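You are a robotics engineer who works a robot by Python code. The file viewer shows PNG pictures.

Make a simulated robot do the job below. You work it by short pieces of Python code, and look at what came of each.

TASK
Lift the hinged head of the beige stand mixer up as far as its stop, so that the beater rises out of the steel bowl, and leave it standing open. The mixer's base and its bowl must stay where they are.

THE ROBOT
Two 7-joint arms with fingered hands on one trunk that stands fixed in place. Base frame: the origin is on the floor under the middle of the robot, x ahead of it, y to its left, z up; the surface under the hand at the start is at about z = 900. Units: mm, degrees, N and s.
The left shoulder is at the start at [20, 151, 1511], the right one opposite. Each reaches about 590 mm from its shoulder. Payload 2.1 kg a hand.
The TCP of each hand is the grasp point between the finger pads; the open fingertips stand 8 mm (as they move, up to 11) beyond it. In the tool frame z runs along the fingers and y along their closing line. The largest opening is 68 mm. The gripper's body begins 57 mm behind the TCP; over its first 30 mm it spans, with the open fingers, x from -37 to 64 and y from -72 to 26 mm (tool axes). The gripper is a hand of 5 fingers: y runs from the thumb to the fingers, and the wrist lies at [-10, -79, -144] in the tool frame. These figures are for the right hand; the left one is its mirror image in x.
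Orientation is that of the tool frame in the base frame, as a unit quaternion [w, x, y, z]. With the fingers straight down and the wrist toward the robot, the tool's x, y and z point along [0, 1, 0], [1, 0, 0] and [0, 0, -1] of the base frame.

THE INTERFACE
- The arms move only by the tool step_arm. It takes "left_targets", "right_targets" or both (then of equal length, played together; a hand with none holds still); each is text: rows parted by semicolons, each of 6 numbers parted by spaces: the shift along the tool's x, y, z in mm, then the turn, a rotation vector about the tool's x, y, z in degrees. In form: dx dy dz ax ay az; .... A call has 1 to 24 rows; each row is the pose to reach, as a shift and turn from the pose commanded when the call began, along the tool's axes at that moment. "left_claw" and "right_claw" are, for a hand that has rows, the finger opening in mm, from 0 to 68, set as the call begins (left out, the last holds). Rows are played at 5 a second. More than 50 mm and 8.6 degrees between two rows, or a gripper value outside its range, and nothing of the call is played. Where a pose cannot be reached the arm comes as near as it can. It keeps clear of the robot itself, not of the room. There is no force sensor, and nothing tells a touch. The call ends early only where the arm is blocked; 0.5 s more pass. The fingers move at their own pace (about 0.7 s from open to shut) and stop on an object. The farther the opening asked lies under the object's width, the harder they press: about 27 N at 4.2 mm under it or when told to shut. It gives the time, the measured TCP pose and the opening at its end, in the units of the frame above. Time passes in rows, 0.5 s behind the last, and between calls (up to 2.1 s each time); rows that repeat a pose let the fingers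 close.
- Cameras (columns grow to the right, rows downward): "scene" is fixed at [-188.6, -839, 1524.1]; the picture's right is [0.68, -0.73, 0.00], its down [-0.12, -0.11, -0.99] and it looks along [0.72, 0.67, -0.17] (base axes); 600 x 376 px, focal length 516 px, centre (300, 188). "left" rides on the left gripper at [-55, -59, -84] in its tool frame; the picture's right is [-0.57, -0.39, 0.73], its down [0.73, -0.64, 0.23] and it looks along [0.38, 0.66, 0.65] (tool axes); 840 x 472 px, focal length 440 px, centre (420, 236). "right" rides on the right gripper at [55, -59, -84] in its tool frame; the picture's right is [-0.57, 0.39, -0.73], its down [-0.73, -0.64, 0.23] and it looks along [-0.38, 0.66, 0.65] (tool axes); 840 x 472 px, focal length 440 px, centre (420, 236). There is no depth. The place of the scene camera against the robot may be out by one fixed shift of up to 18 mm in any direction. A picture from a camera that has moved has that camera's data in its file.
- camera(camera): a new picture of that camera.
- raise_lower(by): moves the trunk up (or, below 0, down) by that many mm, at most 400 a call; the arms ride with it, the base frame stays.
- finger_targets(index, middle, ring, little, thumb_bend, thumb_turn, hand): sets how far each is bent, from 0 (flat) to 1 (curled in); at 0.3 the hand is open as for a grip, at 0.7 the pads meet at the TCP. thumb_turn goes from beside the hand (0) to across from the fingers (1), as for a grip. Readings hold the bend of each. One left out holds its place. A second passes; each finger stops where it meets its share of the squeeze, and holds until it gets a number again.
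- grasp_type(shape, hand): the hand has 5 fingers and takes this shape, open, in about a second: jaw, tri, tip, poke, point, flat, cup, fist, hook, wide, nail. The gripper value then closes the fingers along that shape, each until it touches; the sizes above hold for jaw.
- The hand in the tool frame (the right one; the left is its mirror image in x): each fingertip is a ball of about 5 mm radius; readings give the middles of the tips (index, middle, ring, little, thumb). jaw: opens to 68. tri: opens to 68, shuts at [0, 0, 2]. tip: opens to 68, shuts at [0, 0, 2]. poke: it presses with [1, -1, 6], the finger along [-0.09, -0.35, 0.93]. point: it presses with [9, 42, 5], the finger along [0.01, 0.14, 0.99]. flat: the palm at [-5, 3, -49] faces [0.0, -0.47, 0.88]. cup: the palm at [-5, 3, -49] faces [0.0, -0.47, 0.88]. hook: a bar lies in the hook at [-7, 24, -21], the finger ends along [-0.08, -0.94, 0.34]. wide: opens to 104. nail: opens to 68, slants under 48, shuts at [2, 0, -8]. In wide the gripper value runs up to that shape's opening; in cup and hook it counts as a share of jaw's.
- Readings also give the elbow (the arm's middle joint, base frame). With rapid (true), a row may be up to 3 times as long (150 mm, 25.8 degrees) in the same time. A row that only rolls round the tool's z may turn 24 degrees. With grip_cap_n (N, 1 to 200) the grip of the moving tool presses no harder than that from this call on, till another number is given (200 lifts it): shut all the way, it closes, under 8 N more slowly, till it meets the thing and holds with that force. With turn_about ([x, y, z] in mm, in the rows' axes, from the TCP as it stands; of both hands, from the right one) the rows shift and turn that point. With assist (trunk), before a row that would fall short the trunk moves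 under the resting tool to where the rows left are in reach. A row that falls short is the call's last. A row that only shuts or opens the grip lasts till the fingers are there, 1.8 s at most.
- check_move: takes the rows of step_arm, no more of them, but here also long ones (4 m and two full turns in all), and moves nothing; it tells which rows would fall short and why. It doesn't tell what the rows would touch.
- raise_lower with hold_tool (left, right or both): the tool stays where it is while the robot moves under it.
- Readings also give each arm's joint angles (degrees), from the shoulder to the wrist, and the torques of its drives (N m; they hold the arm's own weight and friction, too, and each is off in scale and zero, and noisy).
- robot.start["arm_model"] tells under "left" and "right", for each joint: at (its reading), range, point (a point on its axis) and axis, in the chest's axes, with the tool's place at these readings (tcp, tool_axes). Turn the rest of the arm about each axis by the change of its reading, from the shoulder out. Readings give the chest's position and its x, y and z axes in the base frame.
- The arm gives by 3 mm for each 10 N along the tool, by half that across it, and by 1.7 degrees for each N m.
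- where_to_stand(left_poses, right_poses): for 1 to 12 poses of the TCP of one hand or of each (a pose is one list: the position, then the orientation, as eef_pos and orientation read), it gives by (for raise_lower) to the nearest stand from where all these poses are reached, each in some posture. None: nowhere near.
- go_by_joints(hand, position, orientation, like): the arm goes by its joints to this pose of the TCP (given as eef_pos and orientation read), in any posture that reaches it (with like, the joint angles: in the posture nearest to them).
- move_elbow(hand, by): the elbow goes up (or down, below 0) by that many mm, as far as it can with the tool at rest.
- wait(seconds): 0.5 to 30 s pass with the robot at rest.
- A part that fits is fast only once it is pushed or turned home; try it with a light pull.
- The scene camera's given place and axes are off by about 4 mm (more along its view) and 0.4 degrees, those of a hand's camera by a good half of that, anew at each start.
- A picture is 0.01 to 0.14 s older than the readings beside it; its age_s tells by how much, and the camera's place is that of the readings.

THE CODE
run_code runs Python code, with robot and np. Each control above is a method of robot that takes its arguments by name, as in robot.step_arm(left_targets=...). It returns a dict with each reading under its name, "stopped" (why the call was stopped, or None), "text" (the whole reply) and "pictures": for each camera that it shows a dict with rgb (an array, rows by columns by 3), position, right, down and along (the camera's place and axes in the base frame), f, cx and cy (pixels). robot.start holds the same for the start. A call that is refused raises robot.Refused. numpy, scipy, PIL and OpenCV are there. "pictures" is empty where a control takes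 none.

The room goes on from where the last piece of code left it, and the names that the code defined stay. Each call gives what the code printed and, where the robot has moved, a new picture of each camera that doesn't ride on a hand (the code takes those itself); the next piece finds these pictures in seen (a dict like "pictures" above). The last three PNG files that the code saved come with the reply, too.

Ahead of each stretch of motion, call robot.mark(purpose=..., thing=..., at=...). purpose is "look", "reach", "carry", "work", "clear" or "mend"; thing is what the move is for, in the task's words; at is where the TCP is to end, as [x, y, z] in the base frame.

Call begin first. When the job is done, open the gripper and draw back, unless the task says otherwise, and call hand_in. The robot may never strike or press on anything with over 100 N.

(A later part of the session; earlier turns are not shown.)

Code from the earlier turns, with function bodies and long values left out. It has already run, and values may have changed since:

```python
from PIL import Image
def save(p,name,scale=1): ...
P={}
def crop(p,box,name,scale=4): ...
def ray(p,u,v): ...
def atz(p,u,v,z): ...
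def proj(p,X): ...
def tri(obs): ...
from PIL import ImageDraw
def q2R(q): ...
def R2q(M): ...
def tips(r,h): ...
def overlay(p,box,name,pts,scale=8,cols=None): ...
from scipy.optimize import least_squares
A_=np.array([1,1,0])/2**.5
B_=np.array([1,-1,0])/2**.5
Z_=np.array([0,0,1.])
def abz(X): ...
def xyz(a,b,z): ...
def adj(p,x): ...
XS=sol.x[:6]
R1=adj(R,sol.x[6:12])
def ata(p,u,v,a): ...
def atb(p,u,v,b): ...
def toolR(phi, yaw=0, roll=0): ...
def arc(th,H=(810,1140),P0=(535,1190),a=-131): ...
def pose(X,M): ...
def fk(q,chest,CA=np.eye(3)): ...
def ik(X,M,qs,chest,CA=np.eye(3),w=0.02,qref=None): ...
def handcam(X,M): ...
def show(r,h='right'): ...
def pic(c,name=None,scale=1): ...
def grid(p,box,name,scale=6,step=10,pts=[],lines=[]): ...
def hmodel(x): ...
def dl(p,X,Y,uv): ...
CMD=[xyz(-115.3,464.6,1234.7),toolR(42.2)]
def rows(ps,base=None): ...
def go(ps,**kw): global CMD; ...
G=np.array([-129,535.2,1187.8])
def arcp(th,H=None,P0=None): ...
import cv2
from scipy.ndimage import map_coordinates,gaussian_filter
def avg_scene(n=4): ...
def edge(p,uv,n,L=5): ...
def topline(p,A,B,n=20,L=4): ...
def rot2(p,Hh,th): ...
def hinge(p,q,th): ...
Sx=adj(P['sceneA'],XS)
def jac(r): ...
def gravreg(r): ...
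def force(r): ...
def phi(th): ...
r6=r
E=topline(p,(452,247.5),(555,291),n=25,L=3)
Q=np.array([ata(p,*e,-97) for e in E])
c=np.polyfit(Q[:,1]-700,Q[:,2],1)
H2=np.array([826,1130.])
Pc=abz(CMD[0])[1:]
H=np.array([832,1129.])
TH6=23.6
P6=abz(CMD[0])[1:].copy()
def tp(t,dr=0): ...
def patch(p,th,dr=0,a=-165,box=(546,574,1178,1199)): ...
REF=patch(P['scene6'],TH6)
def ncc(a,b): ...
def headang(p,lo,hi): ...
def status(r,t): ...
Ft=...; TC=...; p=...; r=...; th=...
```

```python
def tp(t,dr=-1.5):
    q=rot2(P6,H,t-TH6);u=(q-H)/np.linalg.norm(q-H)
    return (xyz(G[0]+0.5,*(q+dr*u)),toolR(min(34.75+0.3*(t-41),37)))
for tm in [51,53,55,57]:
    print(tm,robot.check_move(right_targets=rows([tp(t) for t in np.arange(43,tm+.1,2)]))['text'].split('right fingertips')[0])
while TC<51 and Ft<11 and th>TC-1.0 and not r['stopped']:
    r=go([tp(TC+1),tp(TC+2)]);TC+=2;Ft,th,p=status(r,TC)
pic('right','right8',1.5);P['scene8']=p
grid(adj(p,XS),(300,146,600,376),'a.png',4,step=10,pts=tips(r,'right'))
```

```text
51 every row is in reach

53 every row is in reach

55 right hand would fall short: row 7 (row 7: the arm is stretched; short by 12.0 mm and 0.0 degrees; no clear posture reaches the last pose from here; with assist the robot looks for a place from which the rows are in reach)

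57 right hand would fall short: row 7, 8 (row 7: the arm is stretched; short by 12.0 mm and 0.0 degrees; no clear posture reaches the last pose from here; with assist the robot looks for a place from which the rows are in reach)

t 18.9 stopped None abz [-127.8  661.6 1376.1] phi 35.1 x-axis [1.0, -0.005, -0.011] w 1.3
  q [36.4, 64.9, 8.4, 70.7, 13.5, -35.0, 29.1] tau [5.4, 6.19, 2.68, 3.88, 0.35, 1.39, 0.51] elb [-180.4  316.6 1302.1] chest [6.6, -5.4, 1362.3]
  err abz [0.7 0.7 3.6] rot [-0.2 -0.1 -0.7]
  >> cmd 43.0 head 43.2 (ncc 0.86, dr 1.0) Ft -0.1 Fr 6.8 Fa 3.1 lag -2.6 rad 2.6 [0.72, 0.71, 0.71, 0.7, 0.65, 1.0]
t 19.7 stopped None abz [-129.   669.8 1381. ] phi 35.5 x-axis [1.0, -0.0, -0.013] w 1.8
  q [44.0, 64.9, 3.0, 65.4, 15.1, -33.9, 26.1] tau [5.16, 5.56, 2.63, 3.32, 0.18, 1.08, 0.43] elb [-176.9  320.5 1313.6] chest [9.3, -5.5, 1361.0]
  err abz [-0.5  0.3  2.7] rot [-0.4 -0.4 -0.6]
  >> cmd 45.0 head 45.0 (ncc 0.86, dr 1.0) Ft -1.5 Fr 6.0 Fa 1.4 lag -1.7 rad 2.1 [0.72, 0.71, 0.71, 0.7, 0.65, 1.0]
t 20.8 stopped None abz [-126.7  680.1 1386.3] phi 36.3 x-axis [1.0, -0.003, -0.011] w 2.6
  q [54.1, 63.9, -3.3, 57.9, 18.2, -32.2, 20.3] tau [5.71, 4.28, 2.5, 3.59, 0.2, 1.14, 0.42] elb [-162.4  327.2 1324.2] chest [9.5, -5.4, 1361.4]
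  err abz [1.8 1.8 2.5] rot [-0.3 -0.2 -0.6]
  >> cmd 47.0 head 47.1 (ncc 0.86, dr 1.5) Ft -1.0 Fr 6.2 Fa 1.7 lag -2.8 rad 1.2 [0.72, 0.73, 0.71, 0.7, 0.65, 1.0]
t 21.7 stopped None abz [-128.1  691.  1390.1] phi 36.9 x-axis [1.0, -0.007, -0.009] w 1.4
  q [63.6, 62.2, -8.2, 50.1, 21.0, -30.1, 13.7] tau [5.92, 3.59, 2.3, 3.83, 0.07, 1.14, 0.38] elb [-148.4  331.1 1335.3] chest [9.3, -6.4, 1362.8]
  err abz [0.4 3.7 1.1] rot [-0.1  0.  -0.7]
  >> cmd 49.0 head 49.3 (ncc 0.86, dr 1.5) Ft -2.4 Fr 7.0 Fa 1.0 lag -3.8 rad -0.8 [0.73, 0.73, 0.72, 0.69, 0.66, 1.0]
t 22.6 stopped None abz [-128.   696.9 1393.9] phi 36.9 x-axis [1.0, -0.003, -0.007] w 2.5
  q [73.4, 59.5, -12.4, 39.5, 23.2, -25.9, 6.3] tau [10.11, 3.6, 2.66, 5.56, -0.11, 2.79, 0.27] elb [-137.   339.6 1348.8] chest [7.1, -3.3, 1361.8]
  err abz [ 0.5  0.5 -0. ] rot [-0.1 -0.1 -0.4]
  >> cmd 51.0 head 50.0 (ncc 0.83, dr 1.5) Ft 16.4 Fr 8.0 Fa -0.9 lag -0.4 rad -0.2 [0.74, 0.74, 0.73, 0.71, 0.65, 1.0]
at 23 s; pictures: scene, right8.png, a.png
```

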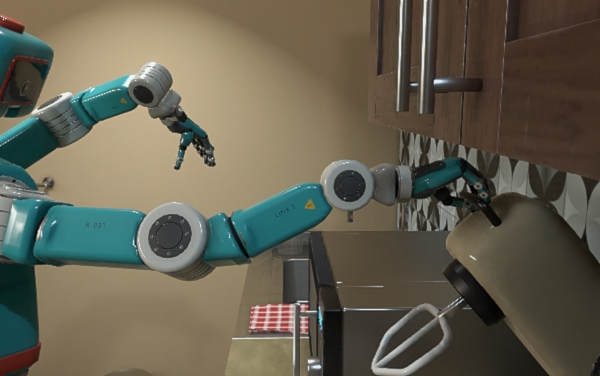

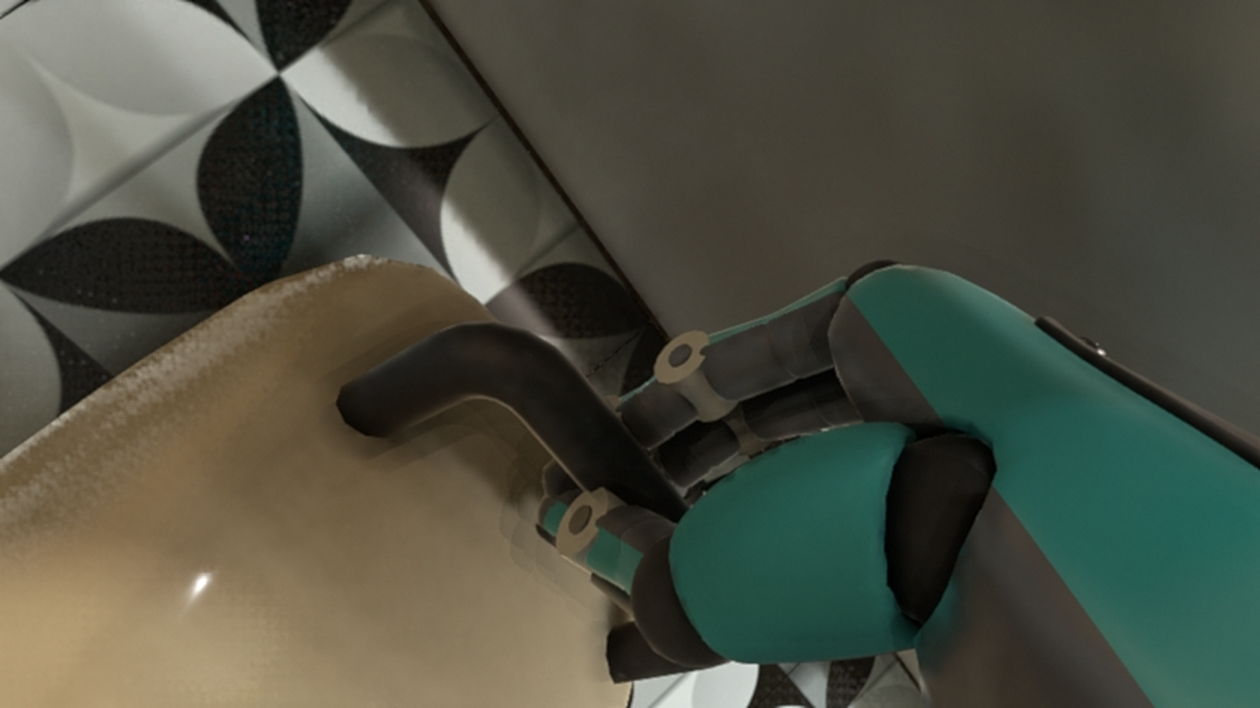

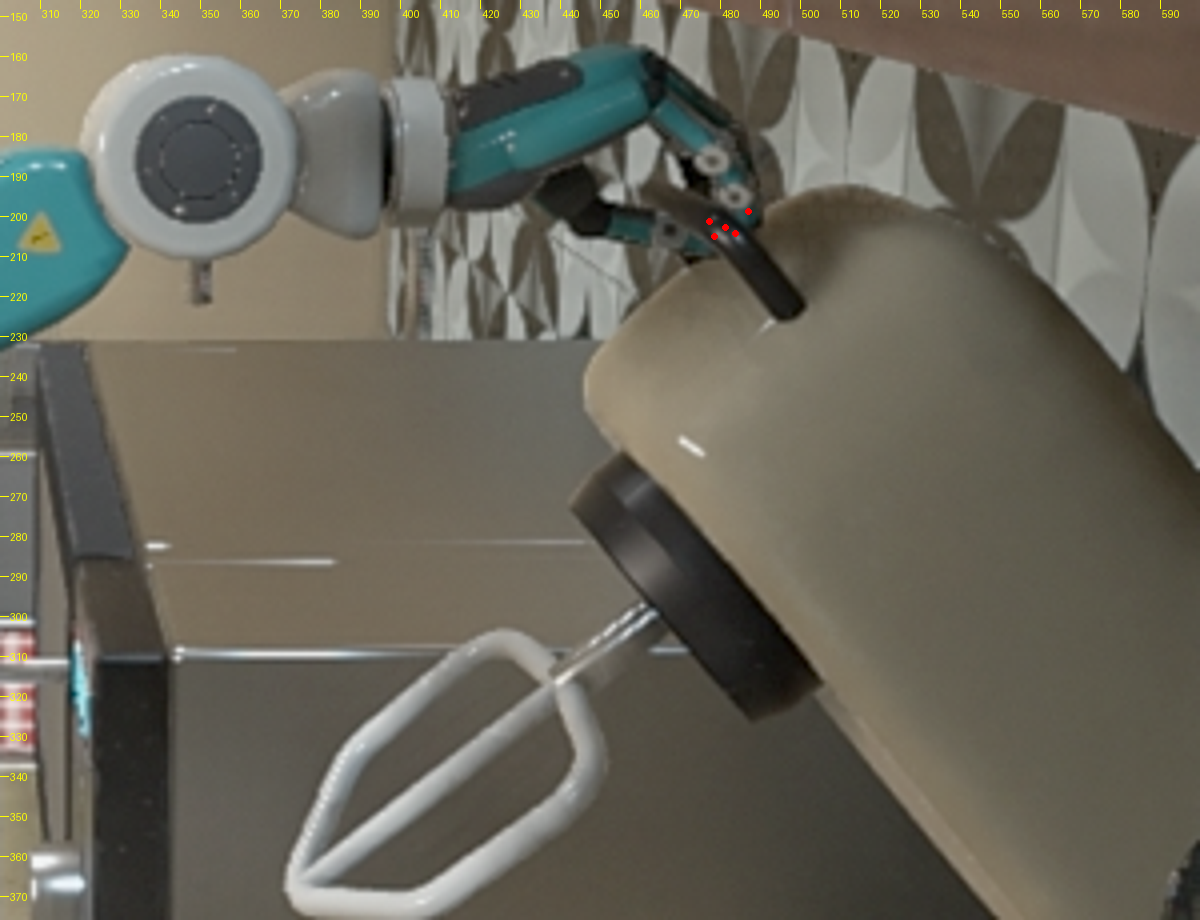

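```python
robot.mark(purpose='clear',thing="handle on the stand mixer's head",at=[float(v) for v in tp(50.1,0)[0]])
r=go([tp(50.4,-0.5),tp(50.1,0),tp(50.1,0)],right_claw=38);Ft,th,p=status(r,50.1);r9=r
print([abz(t) for t in tips(r,'right')])
pic('right','right9',1.5);P['scene9']=avg_scene();print(headang(P['scene9'],44,54))
grid(adj(P['scene9'],XS),(400,140,560,260),'a.png',8,step=10,pts=tips(r,'right'))
```

```text
t 24.5 stopped None abz [-128.3  690.9 1394.4] phi 37.0 x-axis [1.0, -0.002, -0.0] w 37.9
  q [67.2, 61.2, -9.5, 46.7, 21.1, -29.2, 11.9] tau [3.96, 2.1, 0.86, 1.45, -0.08, 0.37, 0.05] elb [-147.1  334.3 1342.2] chest [8.8, -3.2, 1361.0]
  err abz [ 0.2 -0.7  1.3] rot [-0.   0.1 -0.1]
  >> cmd 50.1 head 50.0 (ncc 0.83, dr 1.5) Ft 4.3 Fr -2.9 Fa 0.3 lag -0.0 rad 1.5 [0.48, 0.48, 0.48, 0.47, 0.47, 1.0]
[array([-124.2,  708.6, 1412. ]), array([-134.8,  706.6, 1412.2]), array([-145.8,  704. , 1412.9]), array([-156.3,  701. , 1420.7]), array([-128.8,  678.7, 1374. ])]
(np.float64(0.8352776399747713), np.float64(49.99999999999998), np.float64(1.5))
at 24 s; pictures: scene, right9.png, a.png
```

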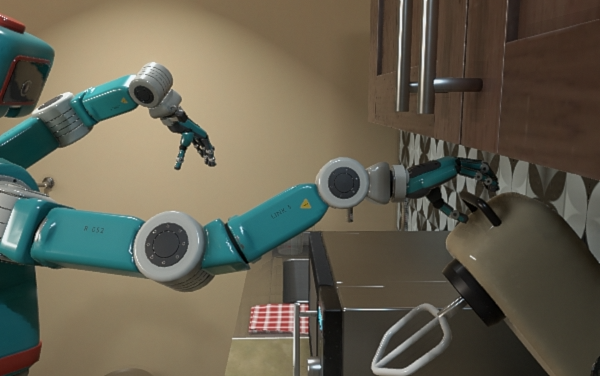

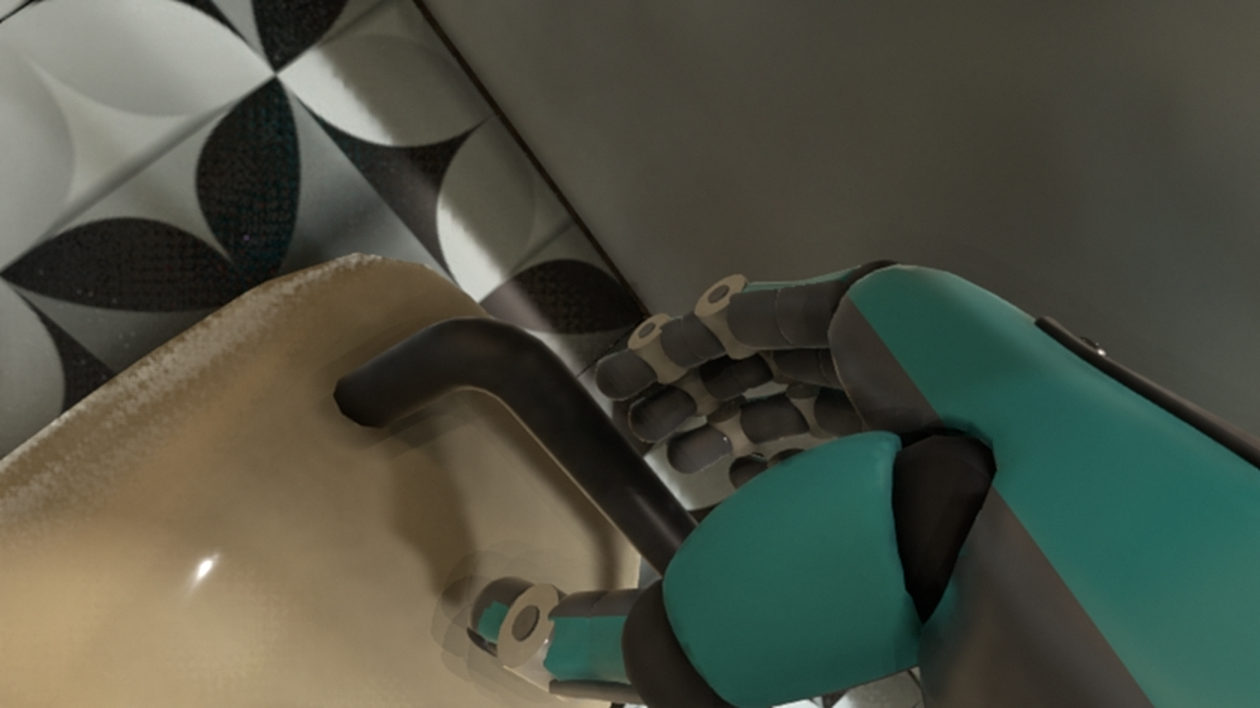

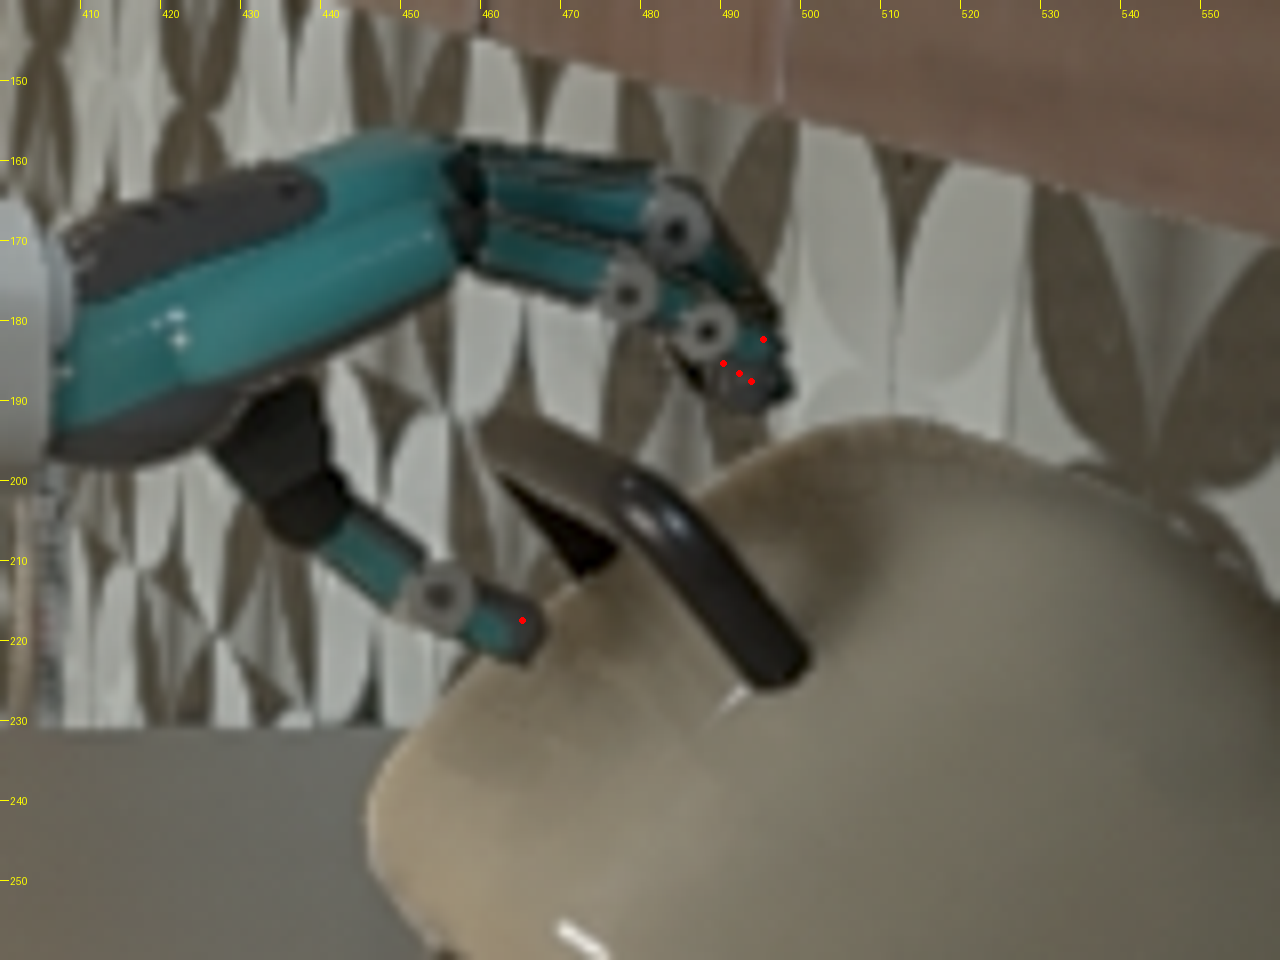

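```python
feat=dict(basefront=xyz(-131,530,915),baseL=xyz(-25,700,915),baseR=xyz(-235,700,915),rimfront=xyz(-131,525,1080),rimback=xyz(-131,740,1080))
def back(end,ph):
    c=abz(CMD[0]);ps=[(xyz(c[0],c[1]-10,c[2]+4),toolR(37)),(xyz(c[0],c[1]-35,c[2]+7),toolR(37)),(xyz(c[0],c[1]-75,c[2]+2),toolR(37))]
    p0=abz(ps[-1][0]);p1=np.array([c[0],end[1]+60,p0[2]-15]);e=np.array(end,float)
    for s in [0.12,0.25,0.4,0.55,0.7,0.83,0.94,1]:
        p=(1-s)**2*p0+2*s*(1-s)*p1+s*s*e;ps.append((xyz(*p),toolR(37+(ph-37)*s)))
    return ps
for end,ph in [((-125,420,1270),70),((-125,420,1270),78),((-125,400,1280),85)]:
    c=handcam(xyz(*end),toolR(ph));print(end,ph,{k:proj(c,v).round().tolist() for k,v in feat.items()})
    print(robot.check_move(right_targets=rows(back(end,ph)))['text'].split('right fingertips')[0])
```

```text
(-125, 420, 1270) 70 {'basefront': [62.0, 393.0], 'baseL': [105.0, 193.0], 'baseR': [252.0, 328.0], 'rimfront': [188.0, 321.0], 'rimback': [304.0, 180.0]}
right hand would fall short: row 11 (row 11: joint 4 at its end (1 is at the shoulder); short by 13.0 mm and 2.0 degrees; the last pose is in reach with the trunk moved by -50.0 mm; with assist the robot looks for a place from which the rows are in reach)

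(-125, 420, 1270) 78 {'basefront': [118.0, 340.0], 'baseL': [158.0, 155.0], 'baseR': [291.0, 290.0], 'rimfront': [225.0, 286.0], 'rimback': [343.0, 149.0]}
every row is in reach

(-125, 400, 1280) 85 {'basefront': [173.0, 287.0], 'baseL': [208.0, 120.0], 'baseR': [326.0, 252.0], 'rimfront': [264.0, 244.0], 'rimback': [378.0, 119.0]}
every row is in reach
at 24 s; pictures: scene
```

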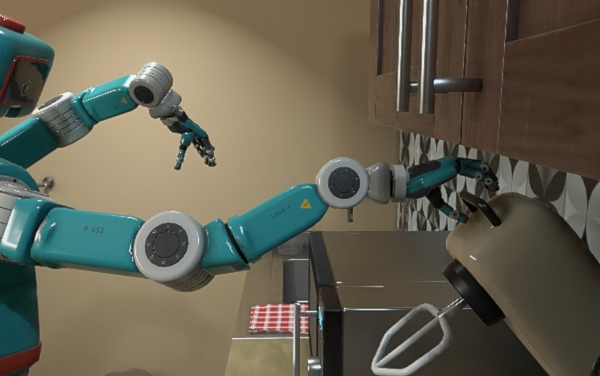

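```python
ps=back((-125,440,1295),73)
txt=robot.check_move(right_targets=rows(ps))['text'];print(txt.split('right fingertips')[0])
if txt.startswith('every row'):
    robot.mark(purpose='clear',thing="stand mixer",at=[float(v) for v in ps[-1][0]])
    r=go(ps);r10=r
    P['scene10']=avg_scene();print(headang(P['scene10'],44,54))
    R10=pic('right','right10',1.5)
```

```text
every row is in reach

t 27.9 stopped None abz [-124.8  439.6 1295.1] phi 72.8 x-axis [1.0, 0.001, -0.0] w 38.0
  q [-6.3, 50.8, 57.6, 136.2, 36.3, -109.3, 30.3] tau [1.31, 4.72, 1.08, 0.42, -0.13, 0.23, -0.02] elb [-219.9  251.9 1237.3] chest [6.8, -2.7, 1361.9]
  err abz [ 0.2 -0.4  0.1] rot [-0.2 -0.   0.1]
(np.float64(0.8295423839376068), np.float64(53.29999999999997), np.float64(7.5))
at 28 s; pictures: scene, right10.png
```

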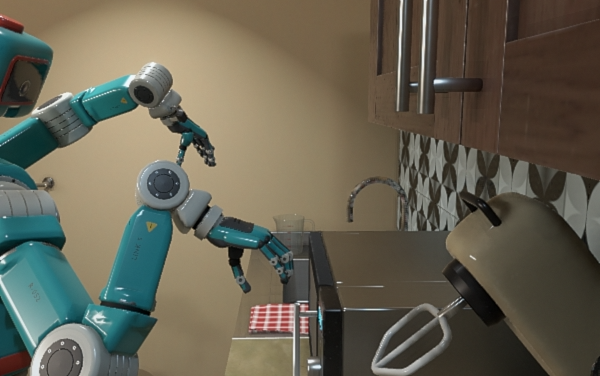

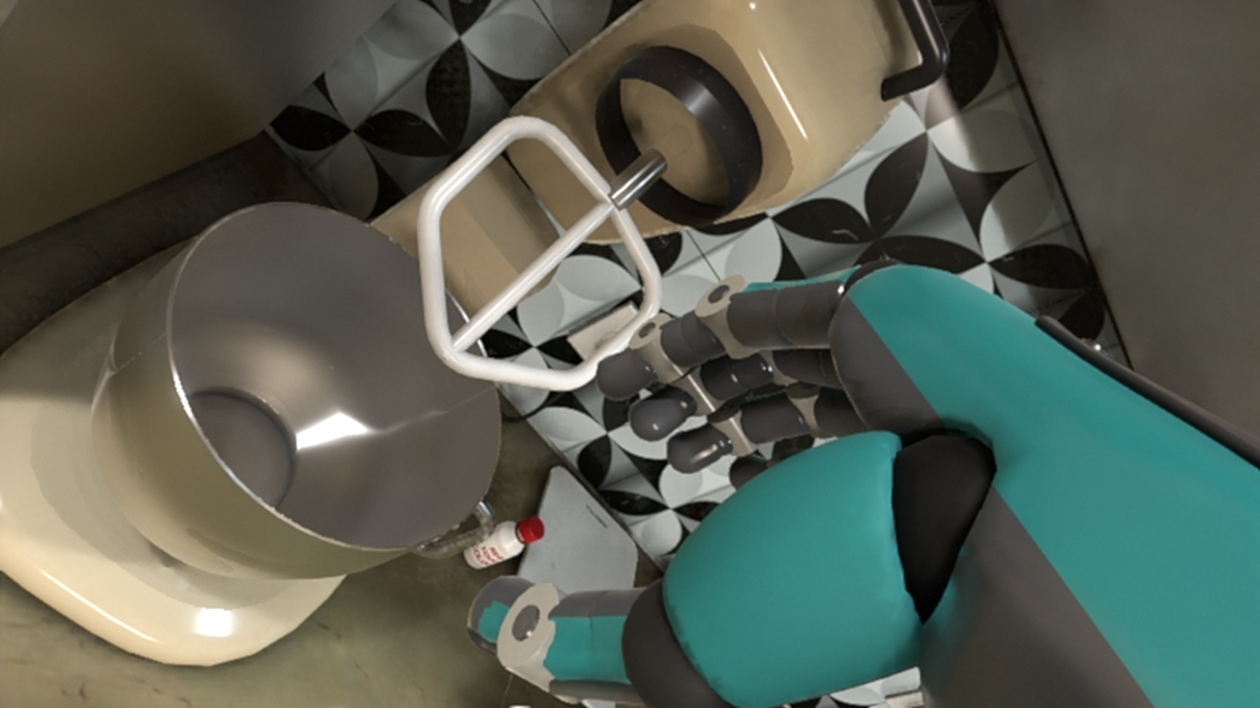

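```python
def sh(a,b,box):
    f=lambda p:np.asarray(p['rgb'],np.float32).mean(2)[box[1]:box[3],box[0]:box[2]].copy()
    W=np.eye(2,3,dtype=np.float32);c,W=cv2.findTransformECC(f(P[a]),f(P[b]),W,cv2.MOTION_TRANSLATION);return round(c,3),np.round(W[:,2],2).tolist()
for a in ['scene8','scene9']: print(a,'beater',sh(a,'scene10',(365,295,460,376)),'hub',sh(a,'scene10',(438,250,515,330)))
print('ncc at 50',ncc(patch(P['scene10'],50,1.5),REF))
base=[(160+x/5,300+y/5) for x,y in [(85,860),(68,700),(68,560),(85,430),(130,335),(210,255),(330,190),(480,150),(640,135)]]
rim=[(160+x/5,300+y/5) for x,y in [(400,850),(368,740),(368,600),(410,440),(490,325),(600,235),(700,205),(800,210),(880,250),(935,310)]]
im=Image.fromarray(np.asarray(R10['rgb']).astype(np.uint8)).resize((1260,708),Image.LANCZOS);d=ImageDraw.Draw(im)
rim10=[(x/1.5,y/1.5) for x,y in [(170,330),(185,265),(230,215),(285,203),(350,215),(190,420),(245,490),(330,542),(400,550),(470,515),(500,440)]]
def circ(p,px,z):
    Q=np.array([abz(atz(p,*uv,z))[:2] for uv in px]);s=least_squares(lambda x:np.linalg.norm(Q-x[:2],axis=1)-x[2],[-131,640,100]);return s.x,np.abs(s.fun).max()
for z in [1070,1080,1090,1100,1110]: print(z,circ(R1,rim,z),circ(R10,rim10,z))
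for z,col in [(915,'red'),(925,'cyan')]:
    for uv in base:
        x,y=proj(R10,atz(R1,*uv,z))*1.5;d.ellipse([x-3,y-3,x+3,y+3],fill=col)
print([abz(atz(R1,*uv,915)) for uv in base])
im.save('a.png')
```

```text
scene8 beater (0.993, [0.10000000149011612, -0.03999999910593033]) hub (0.998, [0.029999999329447746, 0.05999999865889549])
scene9 beater (0.991, [0.12999999523162842, -0.07000000029802322]) hub (0.997, [0.019999999552965164, 0.029999999329447746])
ncc at 50 0.7984142041004494
1070 (array([-134.3,  642.1,  103. ]), np.float64(0.9455810799728539)) (array([-133.9,  651.7,  107.7]), np.float64(1.58152330808403))
1080 (array([-132.5,  635.9,  101.2]), np.float64(0.9290607988209274)) (array([-131.7,  641.5,  104. ]), np.float64(1.5267992690035612))
1090 (array([-130.8,  629.6,   99.4]), np.float64(0.9125405318744981)) (array([-129.4,  631.4,  100.2]), np.float64(1.4720753256209065))
1100 (array([-129.1,  623.3,   97.6]), np.float64(0.8960202997188986)) (array([-127.1,  621.3,   96.5]), np.float64(1.4173513123094352))
1110 (array([-127.3,  617. ,   95.8]), np.float64(0.8795001127241449)) (array([-124.9,  611.2,   92.8]), np.float64(1.3626273506743019))
[array([-188.9,  528.8,  915. ]), array([-145.5,  524.9,  915. ]), array([-107.7,  525.3,  915. ]), array([-72.5, 530.4, 915. ]), array([-47.3, 543.2, 915. ]), array([-26.8, 566.9, 915. ]), array([-10.9, 604.7, 915. ]), array([ -2.9, 656.5, 915. ]), array([ -3. , 717.6, 915. ])]
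at 28 s; pictures: a.png
```

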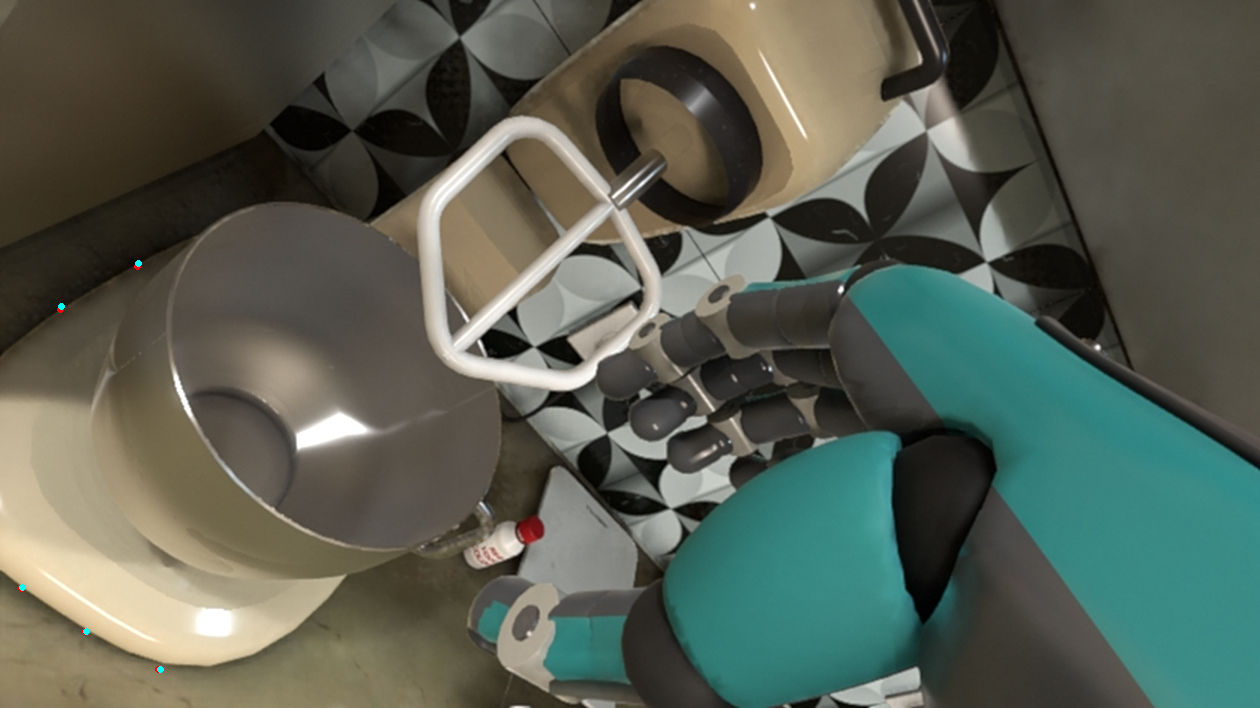

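Request:
hand_in()

```text
Handed in.
```

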